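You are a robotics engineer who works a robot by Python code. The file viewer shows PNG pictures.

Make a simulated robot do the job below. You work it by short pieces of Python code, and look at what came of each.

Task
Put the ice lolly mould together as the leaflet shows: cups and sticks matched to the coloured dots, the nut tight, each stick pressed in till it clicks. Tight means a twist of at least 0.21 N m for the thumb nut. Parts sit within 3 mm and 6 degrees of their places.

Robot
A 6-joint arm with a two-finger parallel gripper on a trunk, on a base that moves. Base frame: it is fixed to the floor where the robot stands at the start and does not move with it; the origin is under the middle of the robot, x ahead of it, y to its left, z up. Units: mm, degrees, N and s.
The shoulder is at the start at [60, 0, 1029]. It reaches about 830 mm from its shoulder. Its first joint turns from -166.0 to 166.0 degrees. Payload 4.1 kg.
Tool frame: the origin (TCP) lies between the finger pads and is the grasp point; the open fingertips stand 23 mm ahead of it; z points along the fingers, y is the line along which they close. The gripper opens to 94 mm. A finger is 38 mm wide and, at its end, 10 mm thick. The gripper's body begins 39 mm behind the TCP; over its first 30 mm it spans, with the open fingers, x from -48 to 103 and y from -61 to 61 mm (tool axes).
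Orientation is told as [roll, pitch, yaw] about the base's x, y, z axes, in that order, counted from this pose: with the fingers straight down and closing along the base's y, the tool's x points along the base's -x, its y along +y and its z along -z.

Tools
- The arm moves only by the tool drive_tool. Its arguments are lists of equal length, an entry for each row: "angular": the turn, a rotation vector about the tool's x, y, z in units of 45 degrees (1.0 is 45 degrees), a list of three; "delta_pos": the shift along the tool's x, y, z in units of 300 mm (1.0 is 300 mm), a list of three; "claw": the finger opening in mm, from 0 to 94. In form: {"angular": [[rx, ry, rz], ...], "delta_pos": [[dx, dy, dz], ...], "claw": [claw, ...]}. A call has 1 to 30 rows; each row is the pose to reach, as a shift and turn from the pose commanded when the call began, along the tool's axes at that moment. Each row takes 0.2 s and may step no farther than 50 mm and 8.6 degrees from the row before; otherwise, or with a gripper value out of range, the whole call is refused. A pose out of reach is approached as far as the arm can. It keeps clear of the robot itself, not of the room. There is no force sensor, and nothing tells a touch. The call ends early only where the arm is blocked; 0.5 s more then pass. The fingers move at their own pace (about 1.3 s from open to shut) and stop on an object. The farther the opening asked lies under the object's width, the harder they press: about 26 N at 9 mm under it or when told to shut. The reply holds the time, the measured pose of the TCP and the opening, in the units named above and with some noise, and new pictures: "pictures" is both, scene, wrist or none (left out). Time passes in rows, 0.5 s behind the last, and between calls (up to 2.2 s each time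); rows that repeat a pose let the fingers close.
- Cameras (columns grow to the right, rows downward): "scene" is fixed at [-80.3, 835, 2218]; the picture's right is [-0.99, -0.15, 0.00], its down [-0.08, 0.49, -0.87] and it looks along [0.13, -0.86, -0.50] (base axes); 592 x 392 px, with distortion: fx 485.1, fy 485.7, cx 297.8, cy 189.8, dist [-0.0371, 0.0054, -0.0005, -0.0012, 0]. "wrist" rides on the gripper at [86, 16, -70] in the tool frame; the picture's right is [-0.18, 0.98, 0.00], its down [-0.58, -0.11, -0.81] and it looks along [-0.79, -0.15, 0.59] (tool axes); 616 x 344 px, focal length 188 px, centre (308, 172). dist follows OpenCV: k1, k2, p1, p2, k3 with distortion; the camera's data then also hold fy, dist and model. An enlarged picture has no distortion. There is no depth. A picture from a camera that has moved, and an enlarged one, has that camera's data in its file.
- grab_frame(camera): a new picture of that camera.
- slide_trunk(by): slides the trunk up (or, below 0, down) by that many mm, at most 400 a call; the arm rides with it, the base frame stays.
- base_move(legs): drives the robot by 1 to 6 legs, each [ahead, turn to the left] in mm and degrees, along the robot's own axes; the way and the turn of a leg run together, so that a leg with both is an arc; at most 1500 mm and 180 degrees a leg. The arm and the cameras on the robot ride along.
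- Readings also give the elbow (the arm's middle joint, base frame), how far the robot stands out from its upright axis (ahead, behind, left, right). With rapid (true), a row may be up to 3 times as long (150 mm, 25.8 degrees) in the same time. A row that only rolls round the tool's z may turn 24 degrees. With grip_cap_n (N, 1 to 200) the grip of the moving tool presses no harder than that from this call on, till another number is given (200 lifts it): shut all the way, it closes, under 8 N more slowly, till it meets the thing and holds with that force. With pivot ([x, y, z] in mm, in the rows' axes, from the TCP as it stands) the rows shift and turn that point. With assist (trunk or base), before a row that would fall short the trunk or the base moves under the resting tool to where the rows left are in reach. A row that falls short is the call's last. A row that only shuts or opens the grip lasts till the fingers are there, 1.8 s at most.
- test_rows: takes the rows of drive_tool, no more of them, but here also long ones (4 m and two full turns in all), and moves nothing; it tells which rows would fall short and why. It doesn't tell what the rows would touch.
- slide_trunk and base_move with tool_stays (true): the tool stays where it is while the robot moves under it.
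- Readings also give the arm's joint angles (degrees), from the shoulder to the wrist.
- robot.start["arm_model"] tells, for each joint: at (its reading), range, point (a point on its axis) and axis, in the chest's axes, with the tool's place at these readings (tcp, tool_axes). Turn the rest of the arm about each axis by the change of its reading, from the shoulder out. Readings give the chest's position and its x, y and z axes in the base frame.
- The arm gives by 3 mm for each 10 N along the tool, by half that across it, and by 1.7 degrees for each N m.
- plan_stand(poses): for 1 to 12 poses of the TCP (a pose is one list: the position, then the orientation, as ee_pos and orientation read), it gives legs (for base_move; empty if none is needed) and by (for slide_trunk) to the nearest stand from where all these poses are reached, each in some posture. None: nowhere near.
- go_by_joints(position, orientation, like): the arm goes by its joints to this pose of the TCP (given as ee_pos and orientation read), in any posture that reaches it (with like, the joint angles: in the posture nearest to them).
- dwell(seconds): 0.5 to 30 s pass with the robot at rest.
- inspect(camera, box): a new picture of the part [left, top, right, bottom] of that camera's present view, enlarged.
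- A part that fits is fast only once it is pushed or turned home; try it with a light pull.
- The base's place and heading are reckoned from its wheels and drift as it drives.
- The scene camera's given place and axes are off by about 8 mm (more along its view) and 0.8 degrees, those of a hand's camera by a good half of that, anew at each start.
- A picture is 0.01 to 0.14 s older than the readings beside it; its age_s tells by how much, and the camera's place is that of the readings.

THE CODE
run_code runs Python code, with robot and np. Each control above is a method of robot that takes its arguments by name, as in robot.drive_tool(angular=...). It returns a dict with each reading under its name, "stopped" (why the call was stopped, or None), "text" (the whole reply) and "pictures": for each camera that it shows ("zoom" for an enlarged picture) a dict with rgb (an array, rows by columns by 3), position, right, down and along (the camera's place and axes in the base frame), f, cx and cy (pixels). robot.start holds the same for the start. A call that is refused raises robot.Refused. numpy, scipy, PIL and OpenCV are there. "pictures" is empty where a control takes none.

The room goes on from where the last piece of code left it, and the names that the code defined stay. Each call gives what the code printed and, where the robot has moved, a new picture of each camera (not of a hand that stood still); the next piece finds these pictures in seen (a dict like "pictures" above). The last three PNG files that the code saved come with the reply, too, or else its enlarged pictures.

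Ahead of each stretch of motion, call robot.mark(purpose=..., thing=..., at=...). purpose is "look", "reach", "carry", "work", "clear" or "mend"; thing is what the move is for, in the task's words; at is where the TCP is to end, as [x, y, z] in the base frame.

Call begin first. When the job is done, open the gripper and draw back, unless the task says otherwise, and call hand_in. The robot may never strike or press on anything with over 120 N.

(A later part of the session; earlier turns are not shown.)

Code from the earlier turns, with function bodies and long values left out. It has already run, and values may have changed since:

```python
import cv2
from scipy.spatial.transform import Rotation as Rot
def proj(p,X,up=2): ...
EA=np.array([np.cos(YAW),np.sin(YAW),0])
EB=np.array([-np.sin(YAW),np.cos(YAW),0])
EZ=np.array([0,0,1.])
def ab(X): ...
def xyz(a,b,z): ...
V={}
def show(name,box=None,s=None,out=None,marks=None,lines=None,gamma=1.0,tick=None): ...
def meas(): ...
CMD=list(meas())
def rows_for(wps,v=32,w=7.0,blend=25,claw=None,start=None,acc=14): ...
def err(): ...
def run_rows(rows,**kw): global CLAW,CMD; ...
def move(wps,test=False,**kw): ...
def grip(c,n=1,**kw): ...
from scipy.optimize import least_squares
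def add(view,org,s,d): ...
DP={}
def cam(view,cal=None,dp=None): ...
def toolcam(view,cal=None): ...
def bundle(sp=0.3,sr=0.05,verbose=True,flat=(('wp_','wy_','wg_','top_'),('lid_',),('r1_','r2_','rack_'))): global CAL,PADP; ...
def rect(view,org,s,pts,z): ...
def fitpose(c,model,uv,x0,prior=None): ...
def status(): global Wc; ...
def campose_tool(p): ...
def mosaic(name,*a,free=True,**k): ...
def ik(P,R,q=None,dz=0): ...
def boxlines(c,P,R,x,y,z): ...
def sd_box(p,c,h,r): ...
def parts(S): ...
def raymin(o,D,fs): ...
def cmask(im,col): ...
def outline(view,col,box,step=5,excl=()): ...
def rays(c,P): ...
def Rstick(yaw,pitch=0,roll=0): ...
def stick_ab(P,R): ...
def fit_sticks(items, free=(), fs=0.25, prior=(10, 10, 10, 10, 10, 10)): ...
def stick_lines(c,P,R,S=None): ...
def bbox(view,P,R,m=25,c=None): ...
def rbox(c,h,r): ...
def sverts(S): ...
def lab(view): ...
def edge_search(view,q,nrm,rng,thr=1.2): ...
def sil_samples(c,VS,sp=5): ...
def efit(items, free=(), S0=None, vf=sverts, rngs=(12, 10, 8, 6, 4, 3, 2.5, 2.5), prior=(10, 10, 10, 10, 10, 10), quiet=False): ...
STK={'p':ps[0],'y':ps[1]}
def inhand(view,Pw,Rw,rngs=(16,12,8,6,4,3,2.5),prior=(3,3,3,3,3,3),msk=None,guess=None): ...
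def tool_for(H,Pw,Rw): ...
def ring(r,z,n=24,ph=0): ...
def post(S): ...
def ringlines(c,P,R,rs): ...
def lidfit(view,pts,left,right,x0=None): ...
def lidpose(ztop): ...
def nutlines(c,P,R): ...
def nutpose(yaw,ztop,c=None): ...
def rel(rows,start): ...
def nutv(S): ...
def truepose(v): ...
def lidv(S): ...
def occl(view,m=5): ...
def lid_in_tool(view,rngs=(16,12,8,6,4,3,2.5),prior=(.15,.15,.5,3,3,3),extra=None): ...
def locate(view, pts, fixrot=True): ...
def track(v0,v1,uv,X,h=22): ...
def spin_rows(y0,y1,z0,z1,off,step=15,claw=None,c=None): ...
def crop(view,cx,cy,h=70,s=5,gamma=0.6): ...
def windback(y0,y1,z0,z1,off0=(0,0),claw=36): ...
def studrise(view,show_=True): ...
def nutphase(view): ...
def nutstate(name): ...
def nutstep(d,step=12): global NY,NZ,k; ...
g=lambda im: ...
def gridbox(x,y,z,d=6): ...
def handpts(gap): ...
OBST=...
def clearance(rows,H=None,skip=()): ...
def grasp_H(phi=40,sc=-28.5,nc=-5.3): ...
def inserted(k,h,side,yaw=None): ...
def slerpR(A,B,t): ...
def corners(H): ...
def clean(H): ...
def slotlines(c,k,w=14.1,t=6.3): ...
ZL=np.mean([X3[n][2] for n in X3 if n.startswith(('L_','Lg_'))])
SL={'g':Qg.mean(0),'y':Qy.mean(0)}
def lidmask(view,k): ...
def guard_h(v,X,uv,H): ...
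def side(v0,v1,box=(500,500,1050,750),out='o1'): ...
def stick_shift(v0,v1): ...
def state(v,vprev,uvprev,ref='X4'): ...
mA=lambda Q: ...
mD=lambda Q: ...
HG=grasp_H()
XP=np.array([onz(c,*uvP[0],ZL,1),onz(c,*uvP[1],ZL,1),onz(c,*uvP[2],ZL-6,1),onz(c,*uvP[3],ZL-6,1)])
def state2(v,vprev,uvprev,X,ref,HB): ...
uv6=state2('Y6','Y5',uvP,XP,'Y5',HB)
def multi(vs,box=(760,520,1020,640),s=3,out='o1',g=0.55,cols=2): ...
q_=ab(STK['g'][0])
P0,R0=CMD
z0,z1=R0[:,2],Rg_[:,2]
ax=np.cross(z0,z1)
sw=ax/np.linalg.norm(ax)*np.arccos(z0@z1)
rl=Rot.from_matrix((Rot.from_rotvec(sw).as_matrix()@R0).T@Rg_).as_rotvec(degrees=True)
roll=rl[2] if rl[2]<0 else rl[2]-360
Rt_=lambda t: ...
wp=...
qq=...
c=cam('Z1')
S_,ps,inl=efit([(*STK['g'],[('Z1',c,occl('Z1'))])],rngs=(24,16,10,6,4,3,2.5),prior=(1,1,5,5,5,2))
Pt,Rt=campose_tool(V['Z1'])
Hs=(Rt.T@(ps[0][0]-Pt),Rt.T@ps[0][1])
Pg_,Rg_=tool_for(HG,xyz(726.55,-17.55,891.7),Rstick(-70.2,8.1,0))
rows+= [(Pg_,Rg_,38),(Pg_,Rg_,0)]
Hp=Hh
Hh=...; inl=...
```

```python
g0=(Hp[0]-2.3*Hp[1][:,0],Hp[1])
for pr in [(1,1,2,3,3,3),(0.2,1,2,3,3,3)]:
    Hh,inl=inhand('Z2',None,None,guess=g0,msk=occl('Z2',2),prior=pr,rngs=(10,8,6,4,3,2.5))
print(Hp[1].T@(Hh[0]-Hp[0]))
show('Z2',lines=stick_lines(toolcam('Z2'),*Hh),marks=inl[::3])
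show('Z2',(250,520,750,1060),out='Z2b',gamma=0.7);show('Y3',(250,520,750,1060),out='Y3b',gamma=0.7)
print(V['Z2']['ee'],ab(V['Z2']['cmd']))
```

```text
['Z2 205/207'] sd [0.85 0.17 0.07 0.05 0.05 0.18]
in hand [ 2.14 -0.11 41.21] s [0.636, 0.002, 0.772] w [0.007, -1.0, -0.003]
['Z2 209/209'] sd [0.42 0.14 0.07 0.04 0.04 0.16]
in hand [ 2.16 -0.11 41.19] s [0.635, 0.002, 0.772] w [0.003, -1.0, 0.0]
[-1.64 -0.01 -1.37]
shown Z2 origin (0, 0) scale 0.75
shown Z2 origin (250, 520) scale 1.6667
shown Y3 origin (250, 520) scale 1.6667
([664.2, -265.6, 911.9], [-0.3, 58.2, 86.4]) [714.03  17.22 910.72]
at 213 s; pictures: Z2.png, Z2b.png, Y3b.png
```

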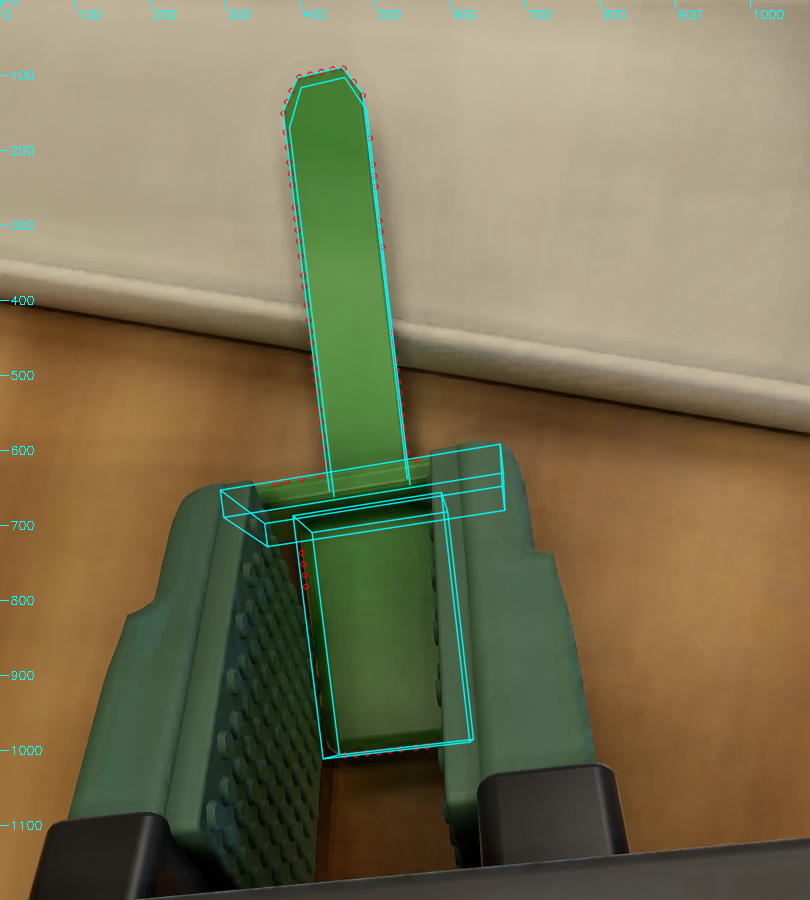

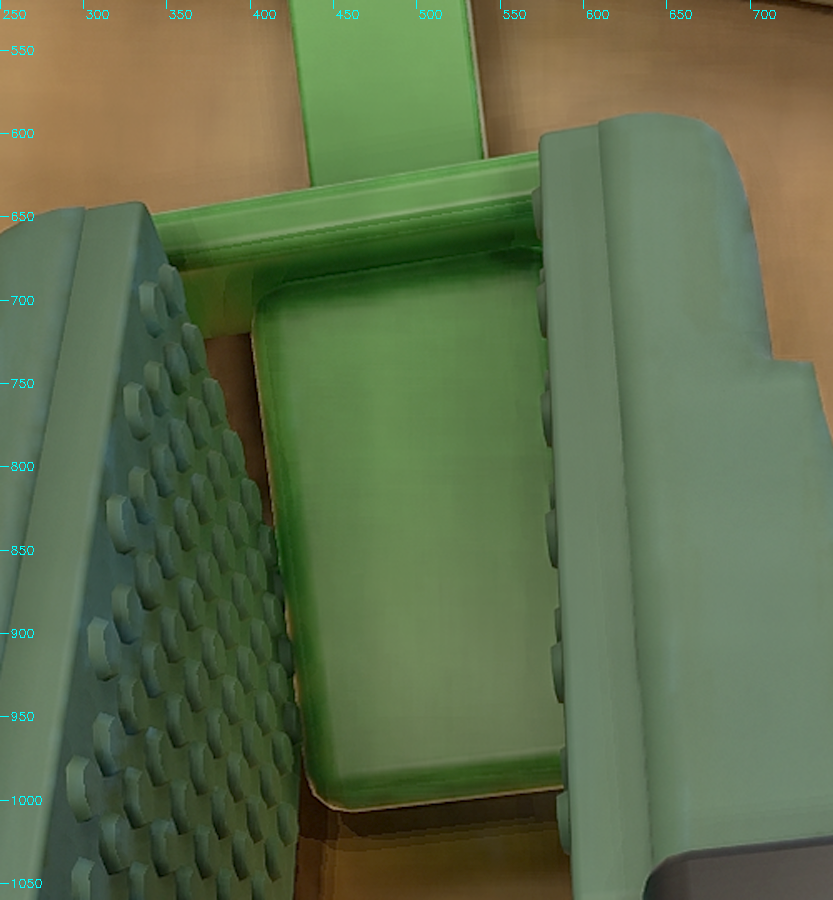

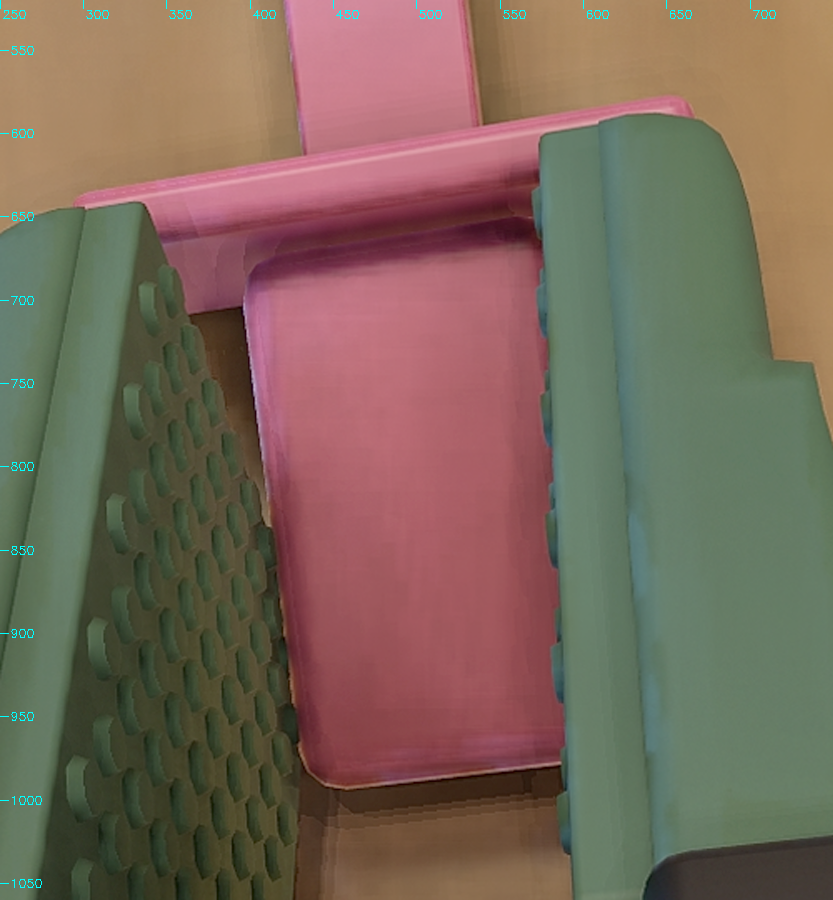

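```python
Ph,Rh=tool_for(Hh,*inserted('g',65,-1));print(ab(Ph),ik(Ph,Rh))
P0,R0=CMD
wp=[(P0+12*EZ+1*EB,R0,dict(v=16)),(P0+62*EZ+12*EB-6*EA,R0,dict(v=30)),(xyz(680,-25,1055),slerpR(R0,Rh,0.17),dict(v=42)),(xyz(612,-190,1122),slerpR(R0,Rh,0.6),dict(v=42)),(xyz(553,-300,1125),slerpR(R0,Rh,0.94),dict(v=42)),(Ph+26*EZ,Rh,dict(v=30)),(Ph,Rh,dict(v=15))]
rows=rows_for(wp,w=7.8);clearance(rows,Hh)
print(robot.test_rows(**rel(rows[:30],CMD))['text'])
qq=np.array([-38,64,55,-53,90,-56.])
for r_ in rows[::2]:
    qq,e_=ik(r_[0],r_[1],qq);print(ab(r_[0]),ab(r_[0]+r_[1]@(Hh[0]+60*Hh[1][:,0])),qq,e_)
clearance([(Ph-65*EZ,Rh,0)],Hh);clearance([(Ph-65*EZ,Rh,35)]);print(ik(Ph-68*EZ,Rh,qq))
# the nut as a cylinder against the shut fingers
D=handpts(20.7)['finger'];Wp=ab(D@Rh.T+Ph-65*EZ);rr=np.hypot(Wp[:,0]-537.6,Wp[:,1]+343)-14.5;zz=Wp[:,2]-991.5
print('finger to nut',np.hypot(np.maximum(rr,0),np.maximum(zz,0)).min())
```

```text
[ 537.22 -318.09 1074.57] (array([  31.,    9.,  108.,   34.,   86., -129.]), 0.0)
20 rows; near: [(('stick', 'table'), (3.6, 0)), (('stick', 'lid'), (4.9, 19)), (('stick', 'holder'), (5.5, 0)), (('finger', 'table'), (6.7, 0)), (('stick', 'rimL'), (8.8, 0)), (('body', 'table'), (14.9, 0)), (('stick', 'frame'), (23.9, 19))]
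every row is in reach
[713.96  17.74 916.  ] [746.34 -72.21 903.95] [-38.  64.  54. -53.  90. -56.] 0.0
[708.8   25.16 962.53] [741.06 -64.73 949.79] [-39.  59.  54. -53.  93. -60.] 0.0
[ 690.25   -5.17 1024.91] [719.45 -92.25 995.78] [-36.  44.  66. -45.  89. -61.] 0.0
[ 667.37  -55.64 1067.44] [ 691.84 -134.2  1017.3 ] [-30.  29.  79. -34.  81. -65.] 0.0
[ 643.64 -113.22 1090.82] [ 662.71 -177.46 1021.59] [-21.  17.  89. -20.  74. -74.] 0.0
[ 619.9  -170.76 1114.11] [ 633.52 -216.18 1030.23] [ -9.   8.  95.  -5.  72. -87.] 0.0
[ 594.64 -222.36 1122.88] [ 603.13 -245.7  1029.79] [   5.    4.   99.   11.   75. -102.] 0.0
[ 568.6  -270.91 1124.21] [ 572.63 -270.4  1027.94] [  18.    4.  101.   24.   82. -115.] 0.0
[ 543.21 -311.21 1109.01] [ 544.19 -290.31 1014.96] [  29.    6.  104.   32.   89. -125.] 0.0
[ 537.22 -318.09 1079.3 ] [ 537.73 -293.59  986.12] [  31.    8.  108.   34.   87. -129.] 0.0
1 rows; near: [(('stick', 'frame'), (-36.8, 0)), (('stick', 'lid'), (-9.1, 0)), (('finger', 'nut'), (0.8, 0)), (('finger', 'lid'), (3.2, 0)), (('finger', 'stud'), (7.6, 0)), (('finger', 'frame'), (22.2, 0)), (('stick', 'nut'), (24.2, 0))]
1 rows; near: [(('finger', 'nut'), (2.7, 0)), (('finger', 'lid'), (3.2, 0)), (('finger', 'stud'), (13.3, 0)), (('finger', 'frame'), (22.2, 0))]
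(array([  31.,   14.,  114.,   35.,   77., -135.]), 0.0)
finger to nut 1.1923560799812902
at 213 s; pictures: scene, wrist
```

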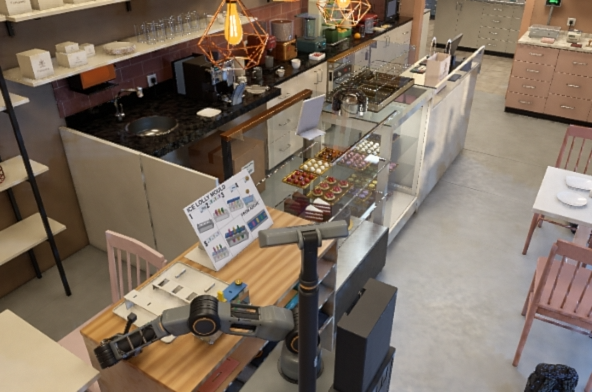

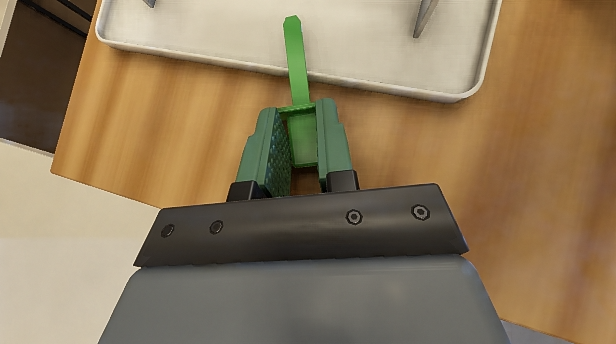

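```python
robot.mark(purpose='carry',thing='green stick',at=(Ph-64*EZ).round(1).tolist())
run_rows(rows)
PI=CMD[0].copy();RI=CMD[1].copy()
mosaic('Z3',(170,0,450,160))
Hh0=Hh
c=cam('Z3')
L=slotlines(c,'g');L=L if isinstance(L,list) else [L]
show('Z3',(600,0,850,150),lines=L+stick_lines(toolcam('Z3'),*Hh),out='Z3a',s=5,gamma=0.7)
show('Z3',out='Z3b',gamma=0.7)
mosaic('S11',(195,255,265,325),cam='scene');DP['S11']=DP['S'];show('S11')
```

```text
t 217.3 pos [368.9, -502.5, 1073.8] ab [ 537.02 -316.54 1073.8 ] ori [-0.1, -39.5, 66.0] gap 20.8 q [31.3, 8.6, 0.0, 108.7, 33.8, 85.6, -129.2] stopped None
["joints allow a turn about the tool's z of: [300.0, -40.0]"]
meas ab [ 537.44 -317.05 1073.97] err [ 0.23  1.04 -0.6 ] [ 0.13  0.   -0.08]
shown Z3 origin (600, 0) scale 5
shown Z3 origin (0, 0) scale 0.7738
shown S11 origin (0, 0) scale 2.1429
at 217 s; pictures: scene, wrist, Z3a.png, Z3b.png, S11.png
```

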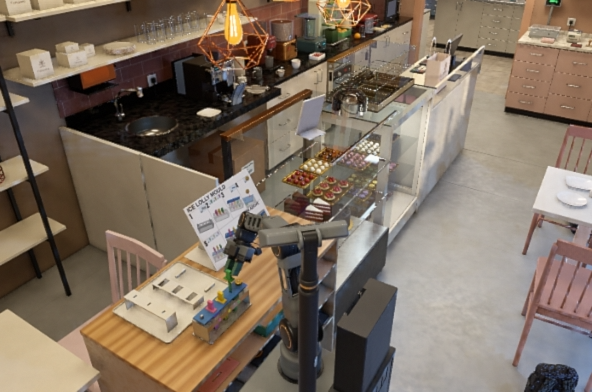

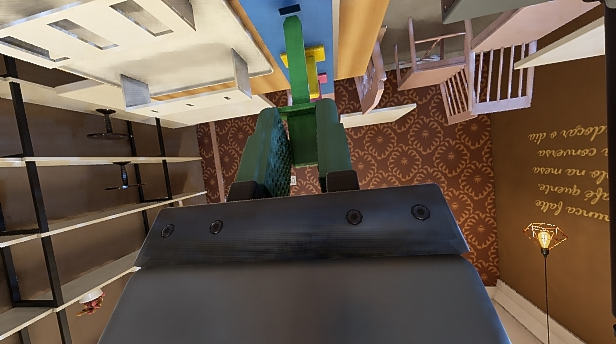

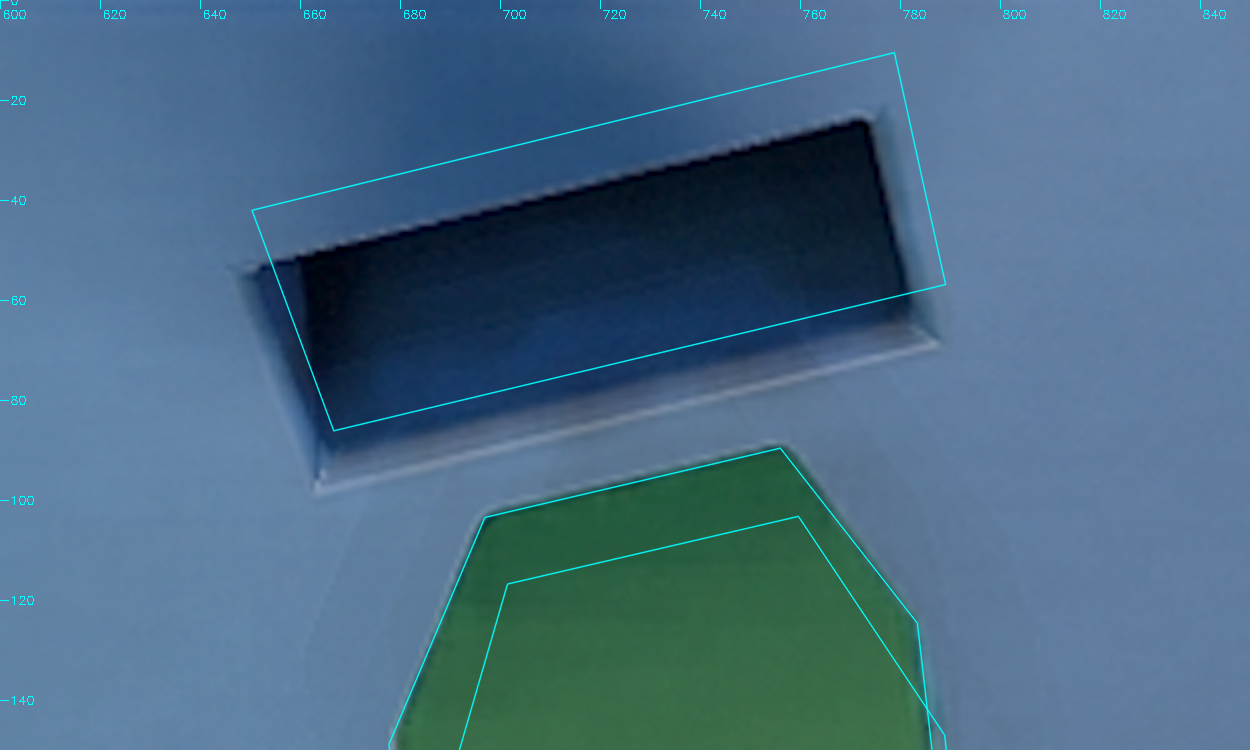

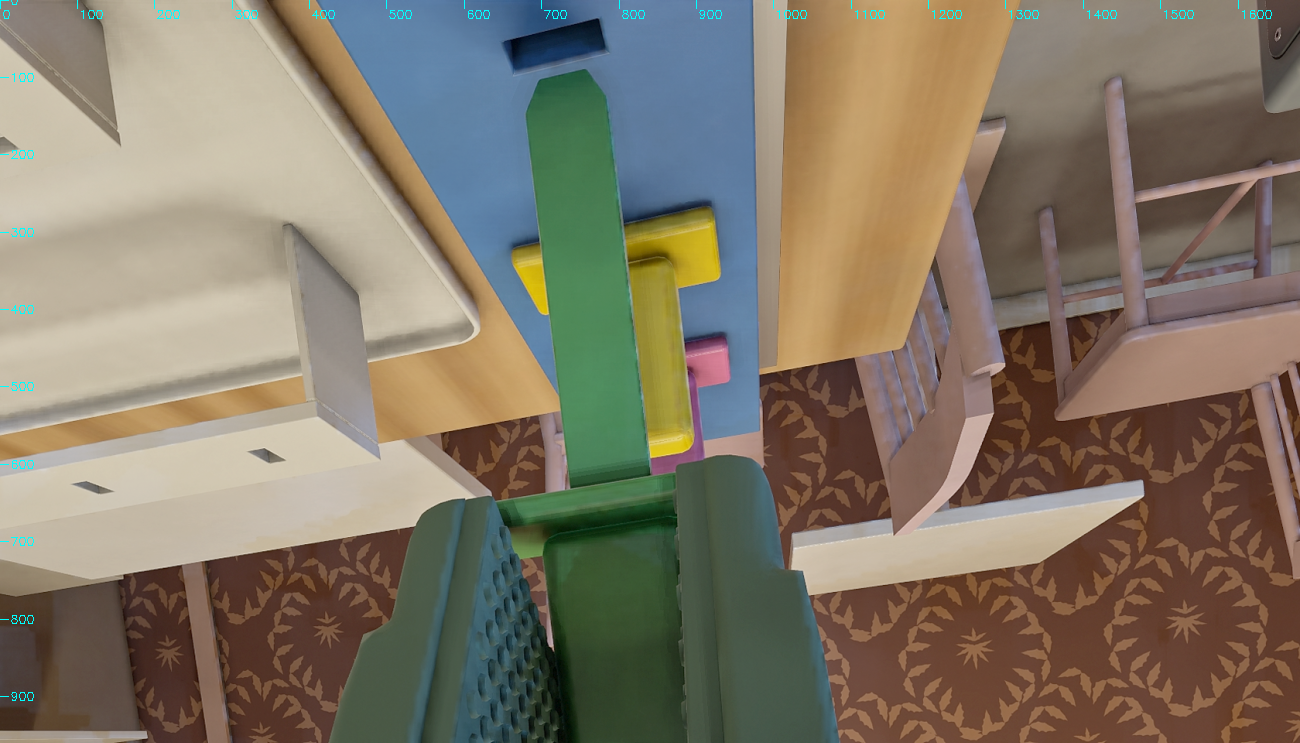

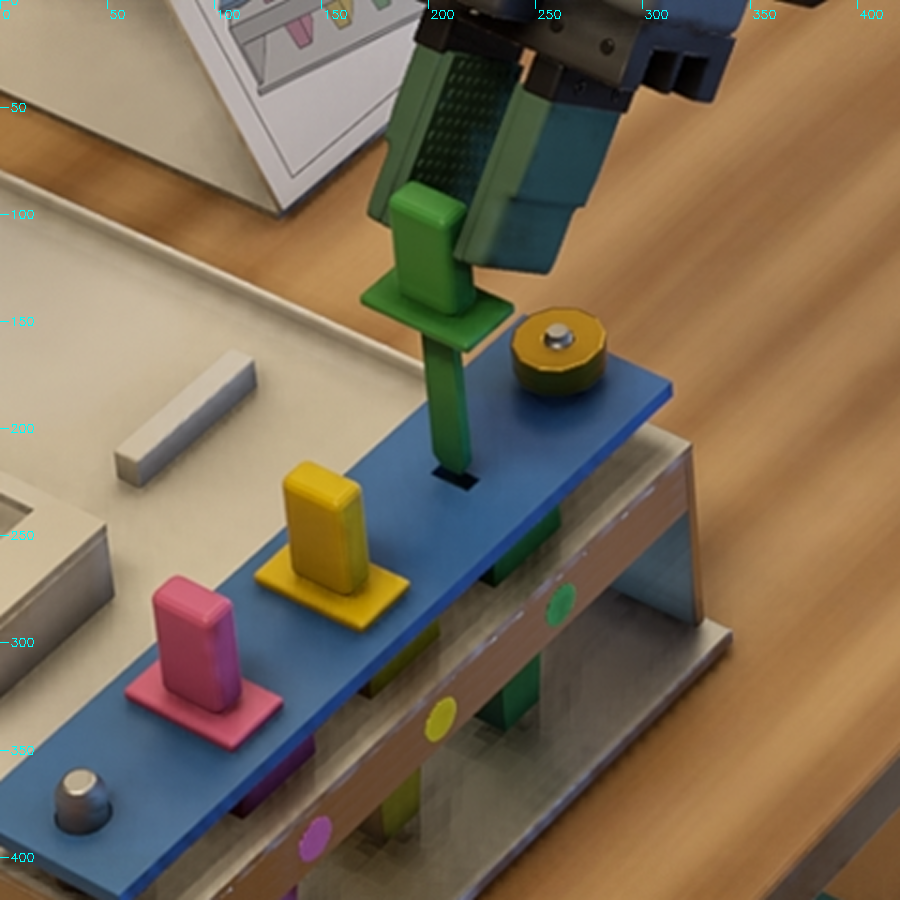

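```python
PI=PI+0.4*EA
rows=rows_for([(PI-12*EZ,RI,dict(v=6)),(PI-62*EZ,RI,dict(v=13))])
run_rows(rows)
mosaic('Z4',(170,0,450,160))
print(stick_shift('Z3','Z4'))
show('Z4',gamma=0.7)
mosaic('S12',(210,270,260,320),cam='scene');DP['S12']=DP['S'];show('S12')
```

```text
t 219.4 pos [367.8, -504.6, 1013.4] ab [ 536.84 -318.9  1013.4 ] ori [-0.2, -39.5, 65.9] gap 20.8 q [31.4, 13.8, 0.0, 113.4, 34.5, 77.5, -134.8] stopped None
["joints allow a turn about the tool's z of: [300.0, -30.0]"]
meas ab [ 537.76 -316.97 1013.95] err [0.14 1.12 1.37] [ 0.11 -0.08 -0.03]
1.9783701
shown Z4 origin (0, 0) scale 0.7738
shown S12 origin (0, 0) scale 3.0
at 219 s; pictures: scene, wrist, Z4.png, S12.png
```

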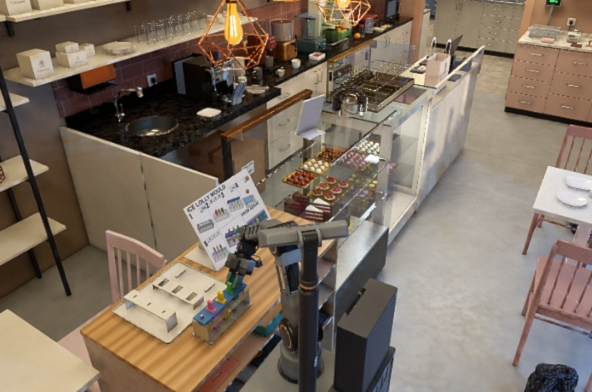

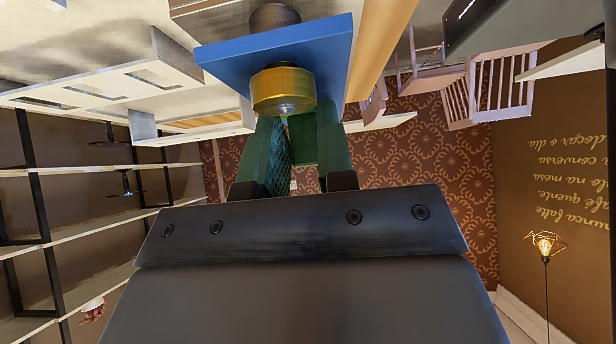

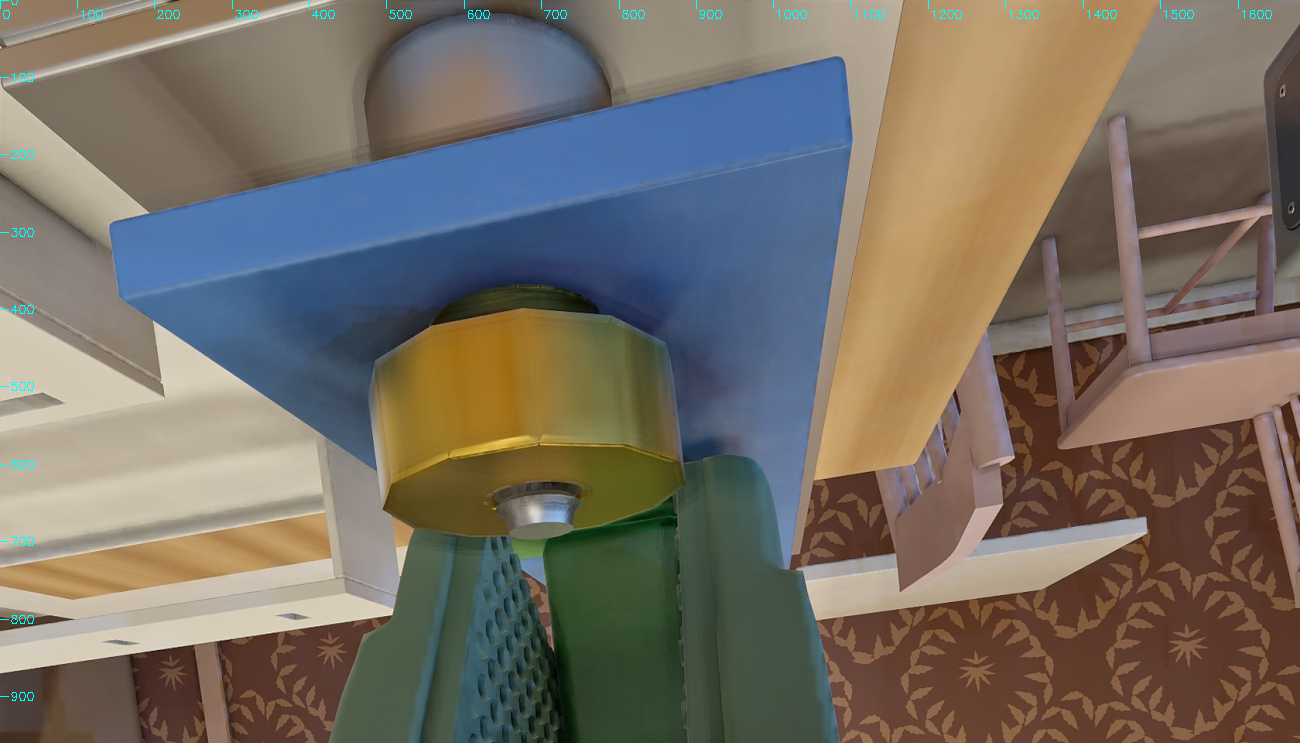

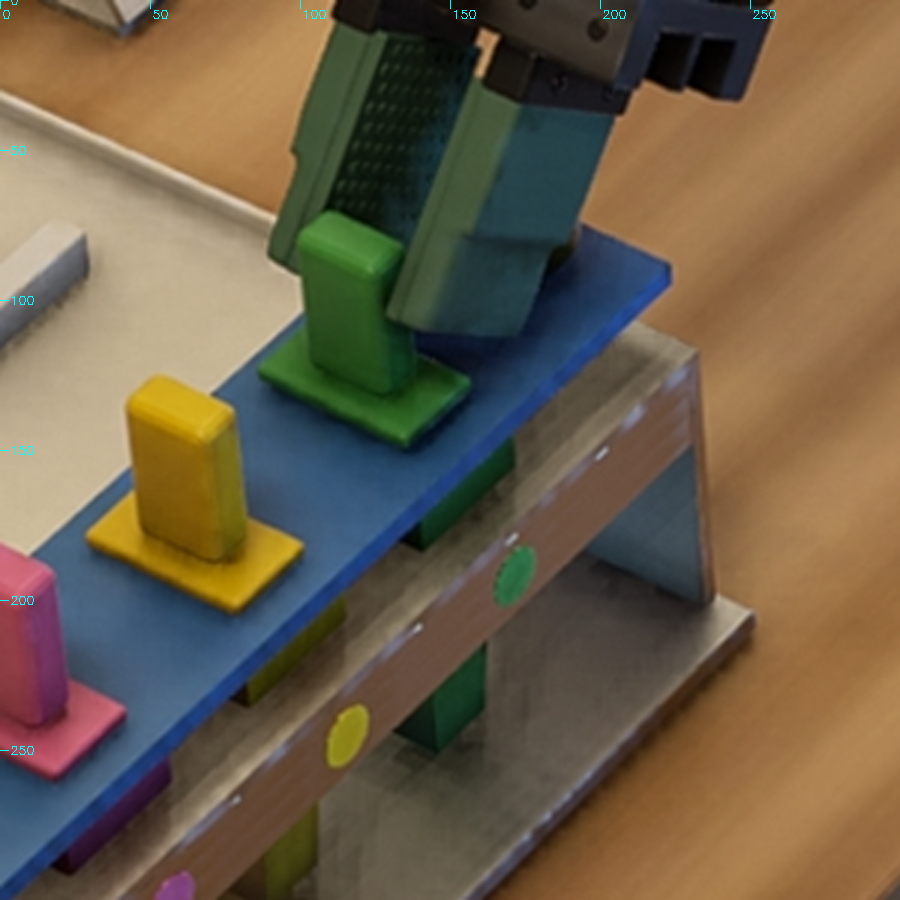

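```python
cy_=xyz(*SL['y'][:2],0);XG=XP.copy();XG[:,:2]=2*cy_[:2]-XP[:,:2];print(ab(XG))
show('Z4',(1040,40,1140,220),out='c1',s=5,marks=[]);show('Z4',(110,260,210,420),out='c2',s=5)
mosaic('Z4h',(220,0,400,200))
def hshift(v0,v1):
    g=lambda v:cv2.GaussianBlur(np.log(V[v]['rgb'][940:1050,450:570].astype(np.float32)+8),(0,0),1)
    E=lambda v:np.linalg.norm(cv2.Sobel(g(v),cv2.CV_32F,0,1),axis=2).astype(np.float32)
    A,B=E(v0),E(v1);m=cv2.matchTemplate(B,A[30:-25],cv2.TM_CCOEFF_NORMED)[:,0];j=min(max(m.argmax(),1),len(m)-2)
    return (j+0.5*(m[j-1]-m[j+1])/(m[j-1]-2*m[j]+m[j+1])-30)/9.0
print('handle shift',hshift('Z2','Z4h'))
multi(['Z2','Z4h'],box=(380,640,640,1060),s=2,out='o1')
```

```text
[[ 509.51 -357.71  976.39]
 [ 564.77 -358.11  976.39]
 [ 509.29 -356.66  970.39]
 [ 564.94 -357.63  970.39]]
shown Z4 origin (1040, 40) scale 5
shown Z4 origin (110, 260) scale 5
handle shift -0.13640318314234415
at 219 s; pictures: c1.png, c2.png, o1.png
```

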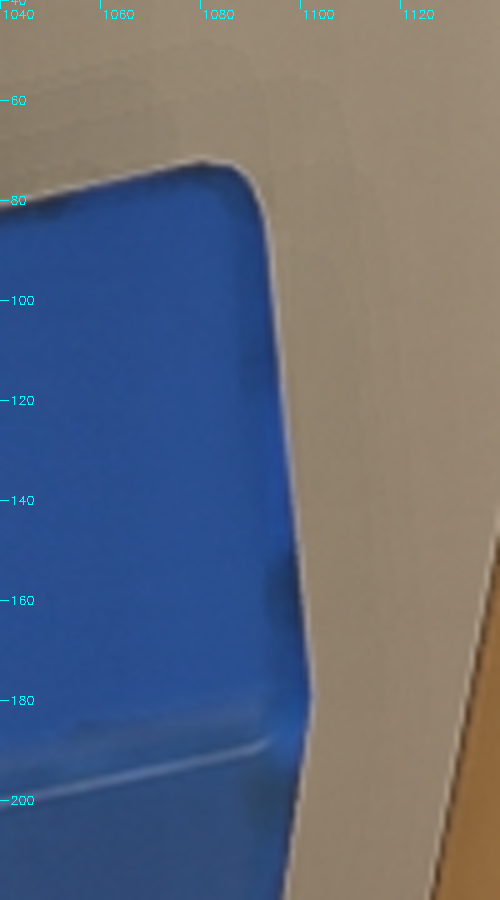

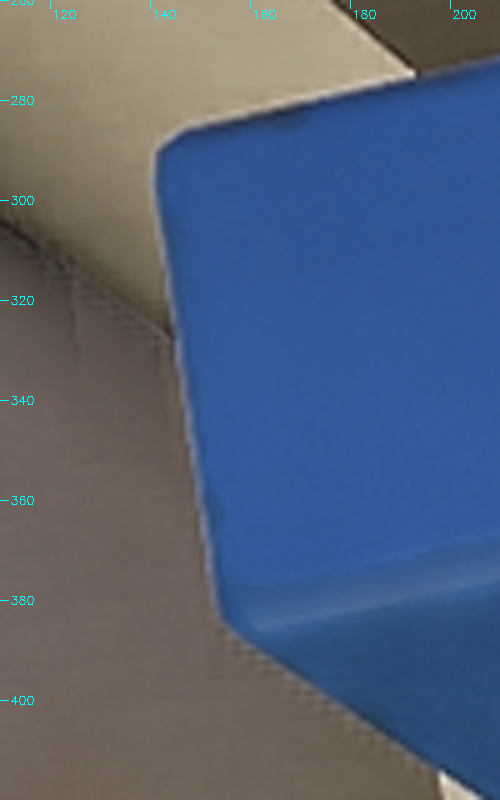

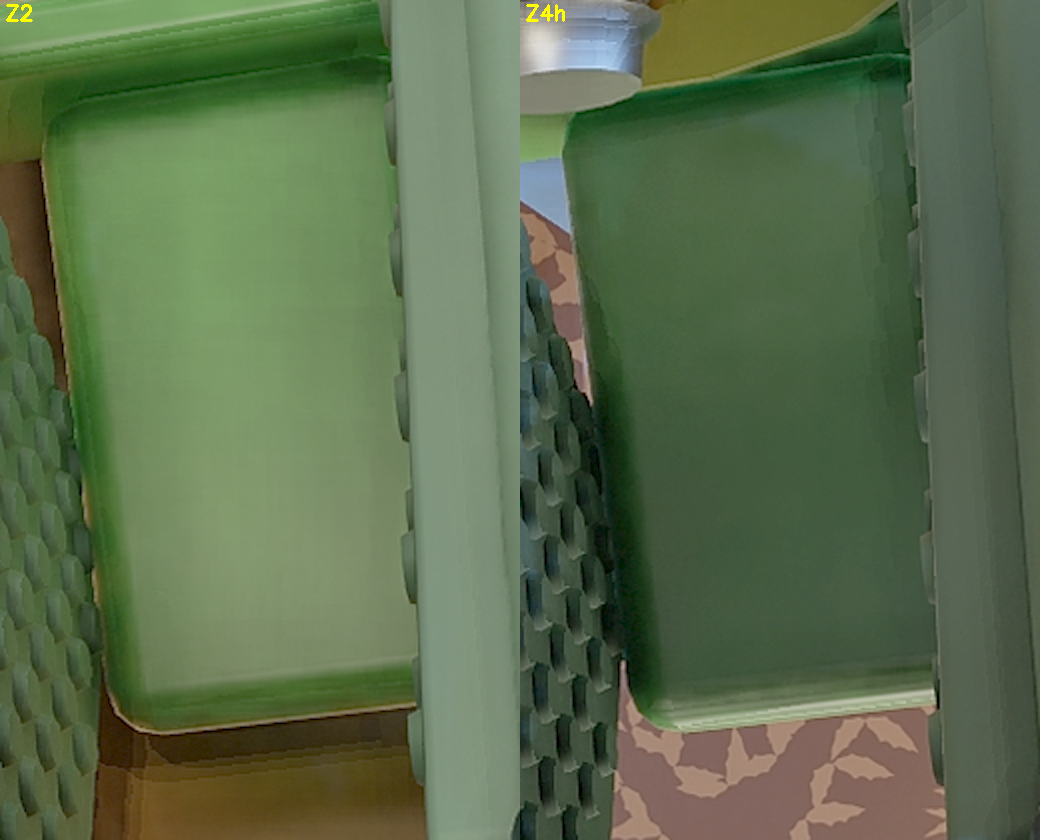

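```python
show('Y6',(1040,40,1140,220),out='c1',s=5,marks=uv6,gamma=0.7);show('Y6',(90,270,190,430),out='c2',s=5,marks=uv6,gamma=0.7);print(uv6)
```

```text
shown Y6 origin (1040, 40) scale 5
shown Y6 origin (90, 270) scale 5
[[1096.06  193.61]
 [ 134.64  400.73]
 [1086.57   85.88]
 [ 122.46  300.49]]
at 219 s; pictures: c1.png, c2.png
```

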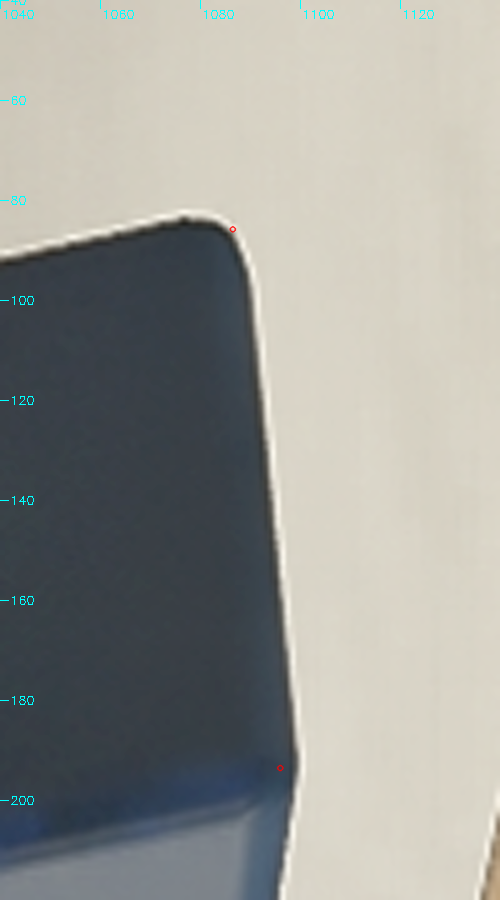

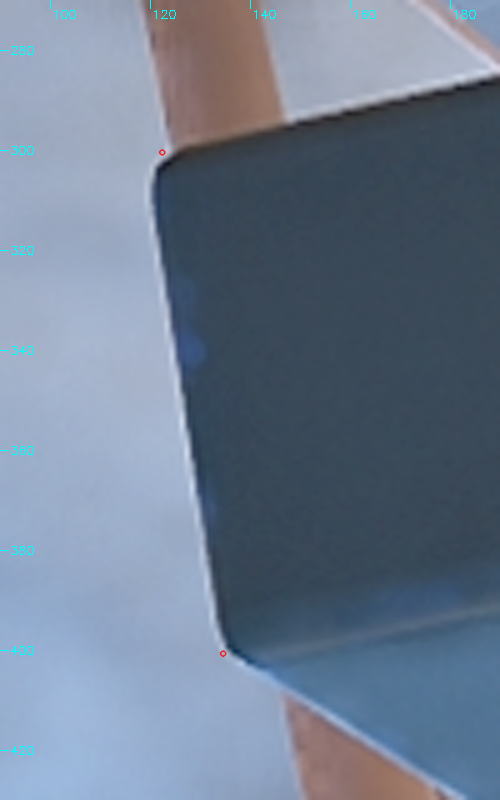

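```python
uvG=np.array([[1098.6,181.],[154.1,385.7],[1089.8,74.6],[143.1,286.]])
def solve(v,uv,X,HBb=None):
    Pw,Rw=campose_tool(V[v])
    f=lambda x:np.r_[(proj(cam(v,None,x),X,1)-uv).ravel(),x[:3]/0.05]
    s=least_squares(f,np.zeros(6));DP[v]=s.x;Pw,Rw=truepose(v);return Pw,Rw,np.abs(s.fun).max()
Pw,Rw,e_=solve('Y6',uv6,XP);print('pink flush: guard',ab(Pw+Rw@Hp[0])-[*SL['p'][:2],ZL],e_)
Pw,Rw,e_=solve('Z4',uvG,XG);print('green: hand',ab(Pw),'cmd',ab(CMD[0]),'guard',ab(Pw+Rw@Hh[0])-[*SL['g'][:2],ZL],e_)
HBg=Pw.copy()
```

```text
pink flush: guard [-0.09 -1.04  0.73] 0.7759268756670963
green: hand [ 537.83 -317.04 1012.78] cmd [ 537.62 -318.09 1012.57] guard [0.68 1.11 3.25] 0.8574454549482198
at 219 s; pictures: none, as the robot has not moved
```

```python
def state3(v,vprev,uvprev):
    mosaic(v,(170,0,450,160));mosaic(v+'h',(220,0,400,200));uv=track(vprev,v,uvprev,XG,h=18)
    Pw,Rw,e_=solve(v,uv,XG);sh=hshift('Z4h',v+'h')
    g=ab(Pw+Rw@Hh[0])-[*SL['g'][:2],ZL]
    print('>>',v,'hand',ab(Pw),'aim %.2f above aim %.2f slip %.2f'%(V[v]['cmd'][2],Pw[2]-V[v]['cmd'][2],sh),'guard',g,'gap %.2f'%(g[2]-0.73-0.13+sh),'res',round(e_,2));return uv
robot.mark(purpose='work',thing='green stick: press in till it clicks',at=(PI-68*EZ).round(1).tolist())
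rows=rows_for([(PI-68*EZ,RI,dict(v=2.2))]);rows+=[rows[-1]]
run_rows(rows)
uvP5=uvG.copy()
V['Z4']['cmd']=V['Z4']['cmd']
uvg5=state3('Z5','Z4',uvG)
print(uvg5-uvG)
show('Z5',(400,300,1100,800),gamma=0.7)
mosaic('S13',(210,270,260,320),cam='scene');DP['S13']=DP['S'];show('S13')
```

```text
t 220.7 pos [369.0, -504.8, 1009.5] ab [ 538.02 -318.61 1009.5 ] ori [-0.1, -39.8, 66.1] gap 20.8 q [31.5, 14.2, 0.0, 113.5, 34.7, 77.3, -135.3] stopped None
["joints allow a turn about the tool's z of: [300.0, -30.0]"]
meas ab [ 536.34 -317.84 1010.37] err [-1.27  0.25  3.8 ] [ 0.34 -0.01 -0.07]
>> Z5 hand [ 537.18 -317.78 1010.22] aim 1006.57 above aim 3.64 slip -0.00 guard [0.11 0.5  0.79] gap -0.08 res 7.68
[[-3.94 69.45]
 [-0.29 48.95]
 [-3.06 66.96]
 [13.39 46.67]]
shown Z5 origin (400, 300) scale 1.8
shown S13 origin (0, 0) scale 3.0
at 221 s; pictures: scene, wrist, Z5.png, S13.png
```

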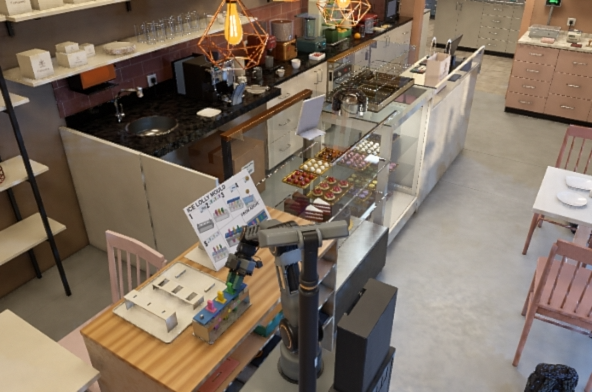

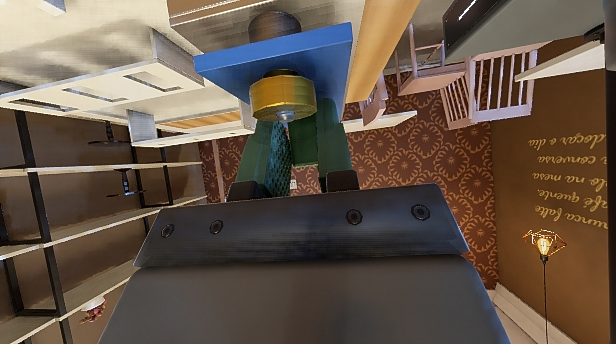

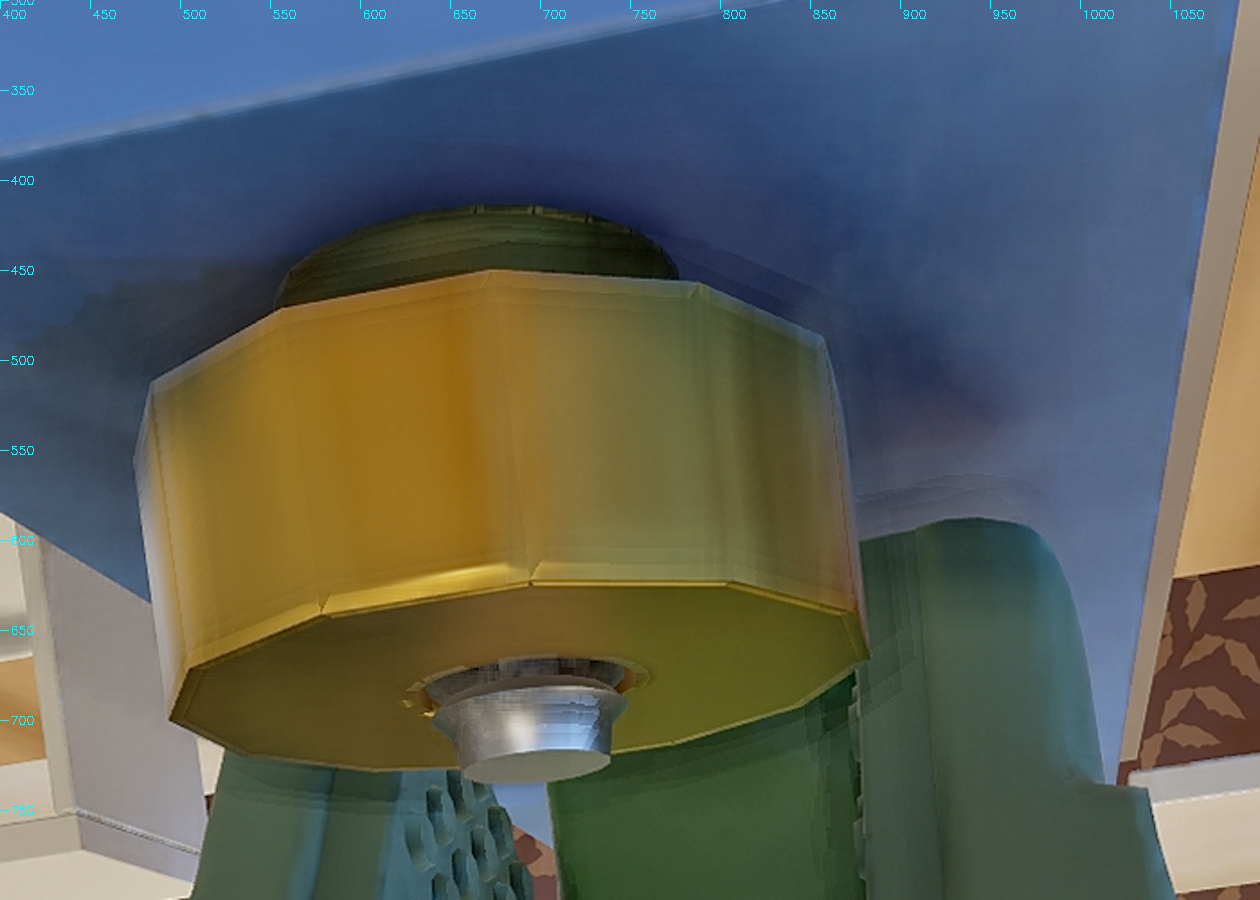

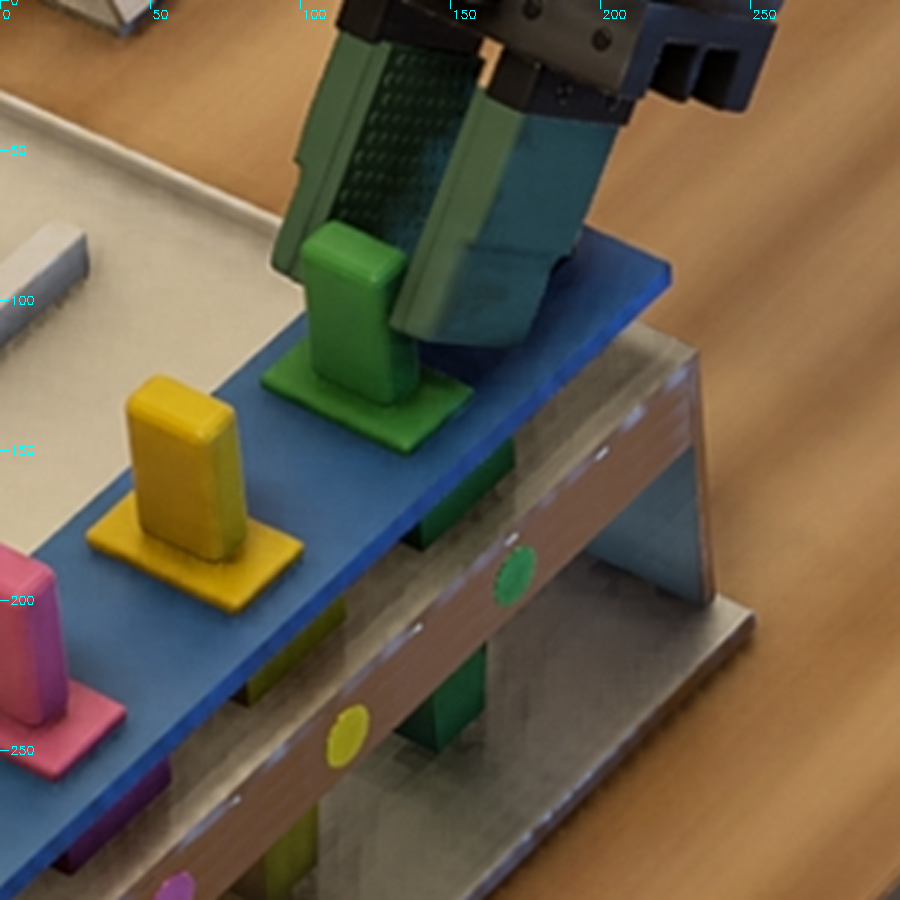

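```python
def trackb(v0,v1,uv,guess,h=16,r=22):
    def g(v):
        a=V[v]['rgb'].astype(np.float32);return np.clip((a[...,2]-a[...,0])/(a.sum(2)+20)*6,0,0.8).astype(np.float32)
    A,B=g(v0),g(v1);out=[]
    for q in uv:
        p=q+guess
        T=cv2.getRectSubPix(A,(2*h+1,2*h+1),(q[0]-.5,q[1]-.5));W=cv2.getRectSubPix(B,(2*(h+r)+1,)*2,(p[0]-.5,p[1]-.5))
        m=cv2.matchTemplate(W,T,cv2.TM_CCOEFF_NORMED);j,i=np.unravel_index(m[1:-1,1:-1].argmax(),(m.shape[0]-2,m.shape[1]-2));j+=1;i+=1
        sx=0.5*(m[j,i-1]-m[j,i+1])/(m[j,i-1]-2*m[j,i]+m[j,i+1]);sy=0.5*(m[j-1,i]-m[j+1,i])/(m[j-1,i]-2*m[j,i]+m[j+1,i])
        out.append(p+[i+sx-r,j+sy-r])
    return np.array(out)
def state3(v,vprev,uvprev,guess=(0,0),shoot=True):
    if shoot: mosaic(v,(170,0,450,160));mosaic(v+'h',(220,0,400,200))
    uv=trackb(vprev,v,uvprev,np.array(guess));print((uv-uvprev).round(1).tolist())
    Pw,Rw,e_=solve(v,uv,XG);sh=hshift('Z4h',v+'h')
    g=ab(Pw+Rw@Hh[0])-[*SL['g'][:2],ZL]
    print('>>',v,'hand',ab(Pw),'aim %.2f above aim %.2f slip %.2f'%(V[v]['cmd'][2],Pw[2]-V[v]['cmd'][2],sh),'guard',g,'gap %.2f'%(g[2]-0.73-0.13+sh),'res',round(e_,2));return uv
uvg5=state3('Z5','Z4',uvG,(0,50),shoot=False)
show('Z5',(1040,90,1140,270),out='c1',s=5,marks=uvg5);show('Z5',(110,300,210,460),out='c2',s=5,marks=uvg5)
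```

```text
[[-3.7, 58.0], [-0.8, 48.9], [-3.6, 58.1], [-1.0, 50.0]]
>> Z5 hand [ 537.35 -317.12 1010.09] aim 1006.57 above aim 3.52 slip -0.00 guard [0.19 1.16 0.66] gap -0.20 res 1.52
shown Z5 origin (1040, 90) scale 5
shown Z5 origin (110, 300) scale 5
at 221 s; pictures: c1.png, c2.png
```

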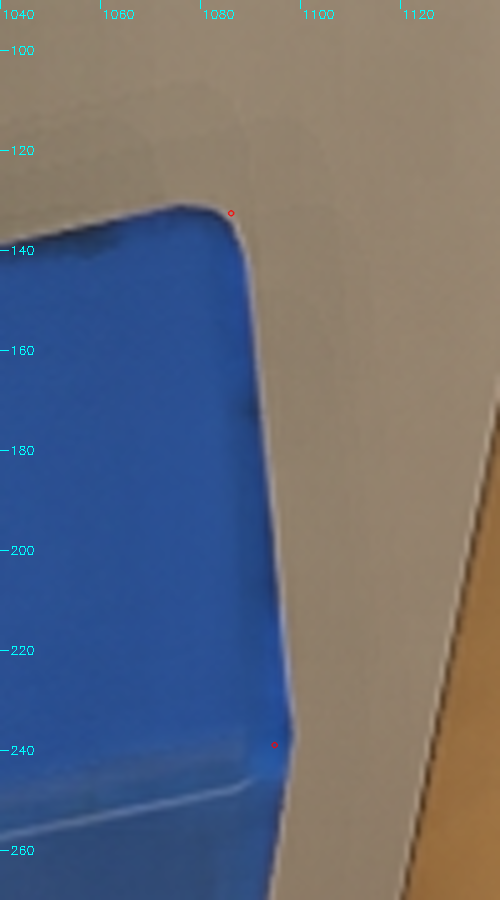

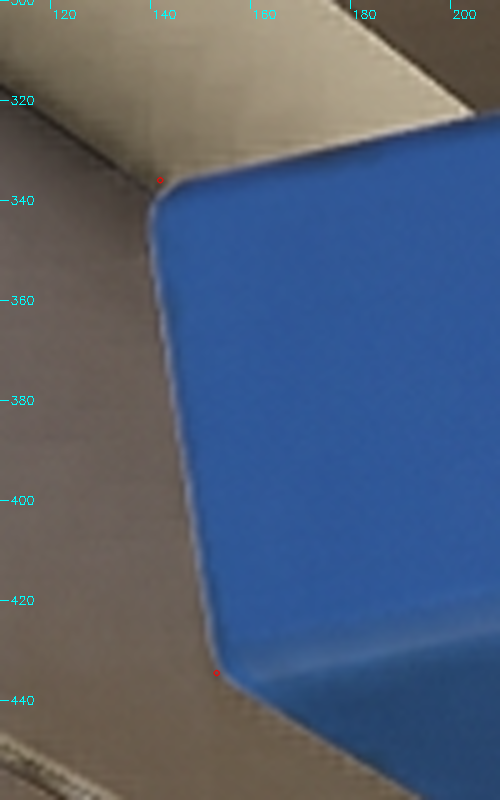

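```python
robot.mark(purpose='work',thing='green stick: light pull to check the click',at=(PI-63.4*EZ).round(1).tolist())
rows=rows_for([(PI-63.4*EZ,RI,dict(v=2.6))]);rows+=[rows[-1]]
run_rows(rows)
uvg6=state3('Z6','Z5',uvg5,(0,-3))
```

```text
t 221.8 pos [369.1, -504.7, 1009.6] ab [ 538.08 -318.48 1009.6 ] ori [0.0, -39.6, 66.1] gap 20.8 q [31.4, 14.0, 0.0, 113.6, 34.6, 77.2, -135.2] stopped None
["joints allow a turn about the tool's z of: [300.0, -30.0]"]
meas ab [ 534.93 -318.31 1011.95] err [-2.69 -0.22  0.78] [ 0.2  -0.15  0.05]
[[-0.8, -4.1], [-1.0, -3.7], [-1.0, -4.6], [-0.7, -3.0]]
>> Z6 hand [ 537.26 -317.04 1010.22] aim 1011.17 above aim -0.96 slip -0.02 guard [0.11 1.16 0.73] gap -0.15 res 0.57
at 222 s; pictures: scene, wrist, 1505_zoom.png, 1506_zoom.png, 1507_zoom.png
```

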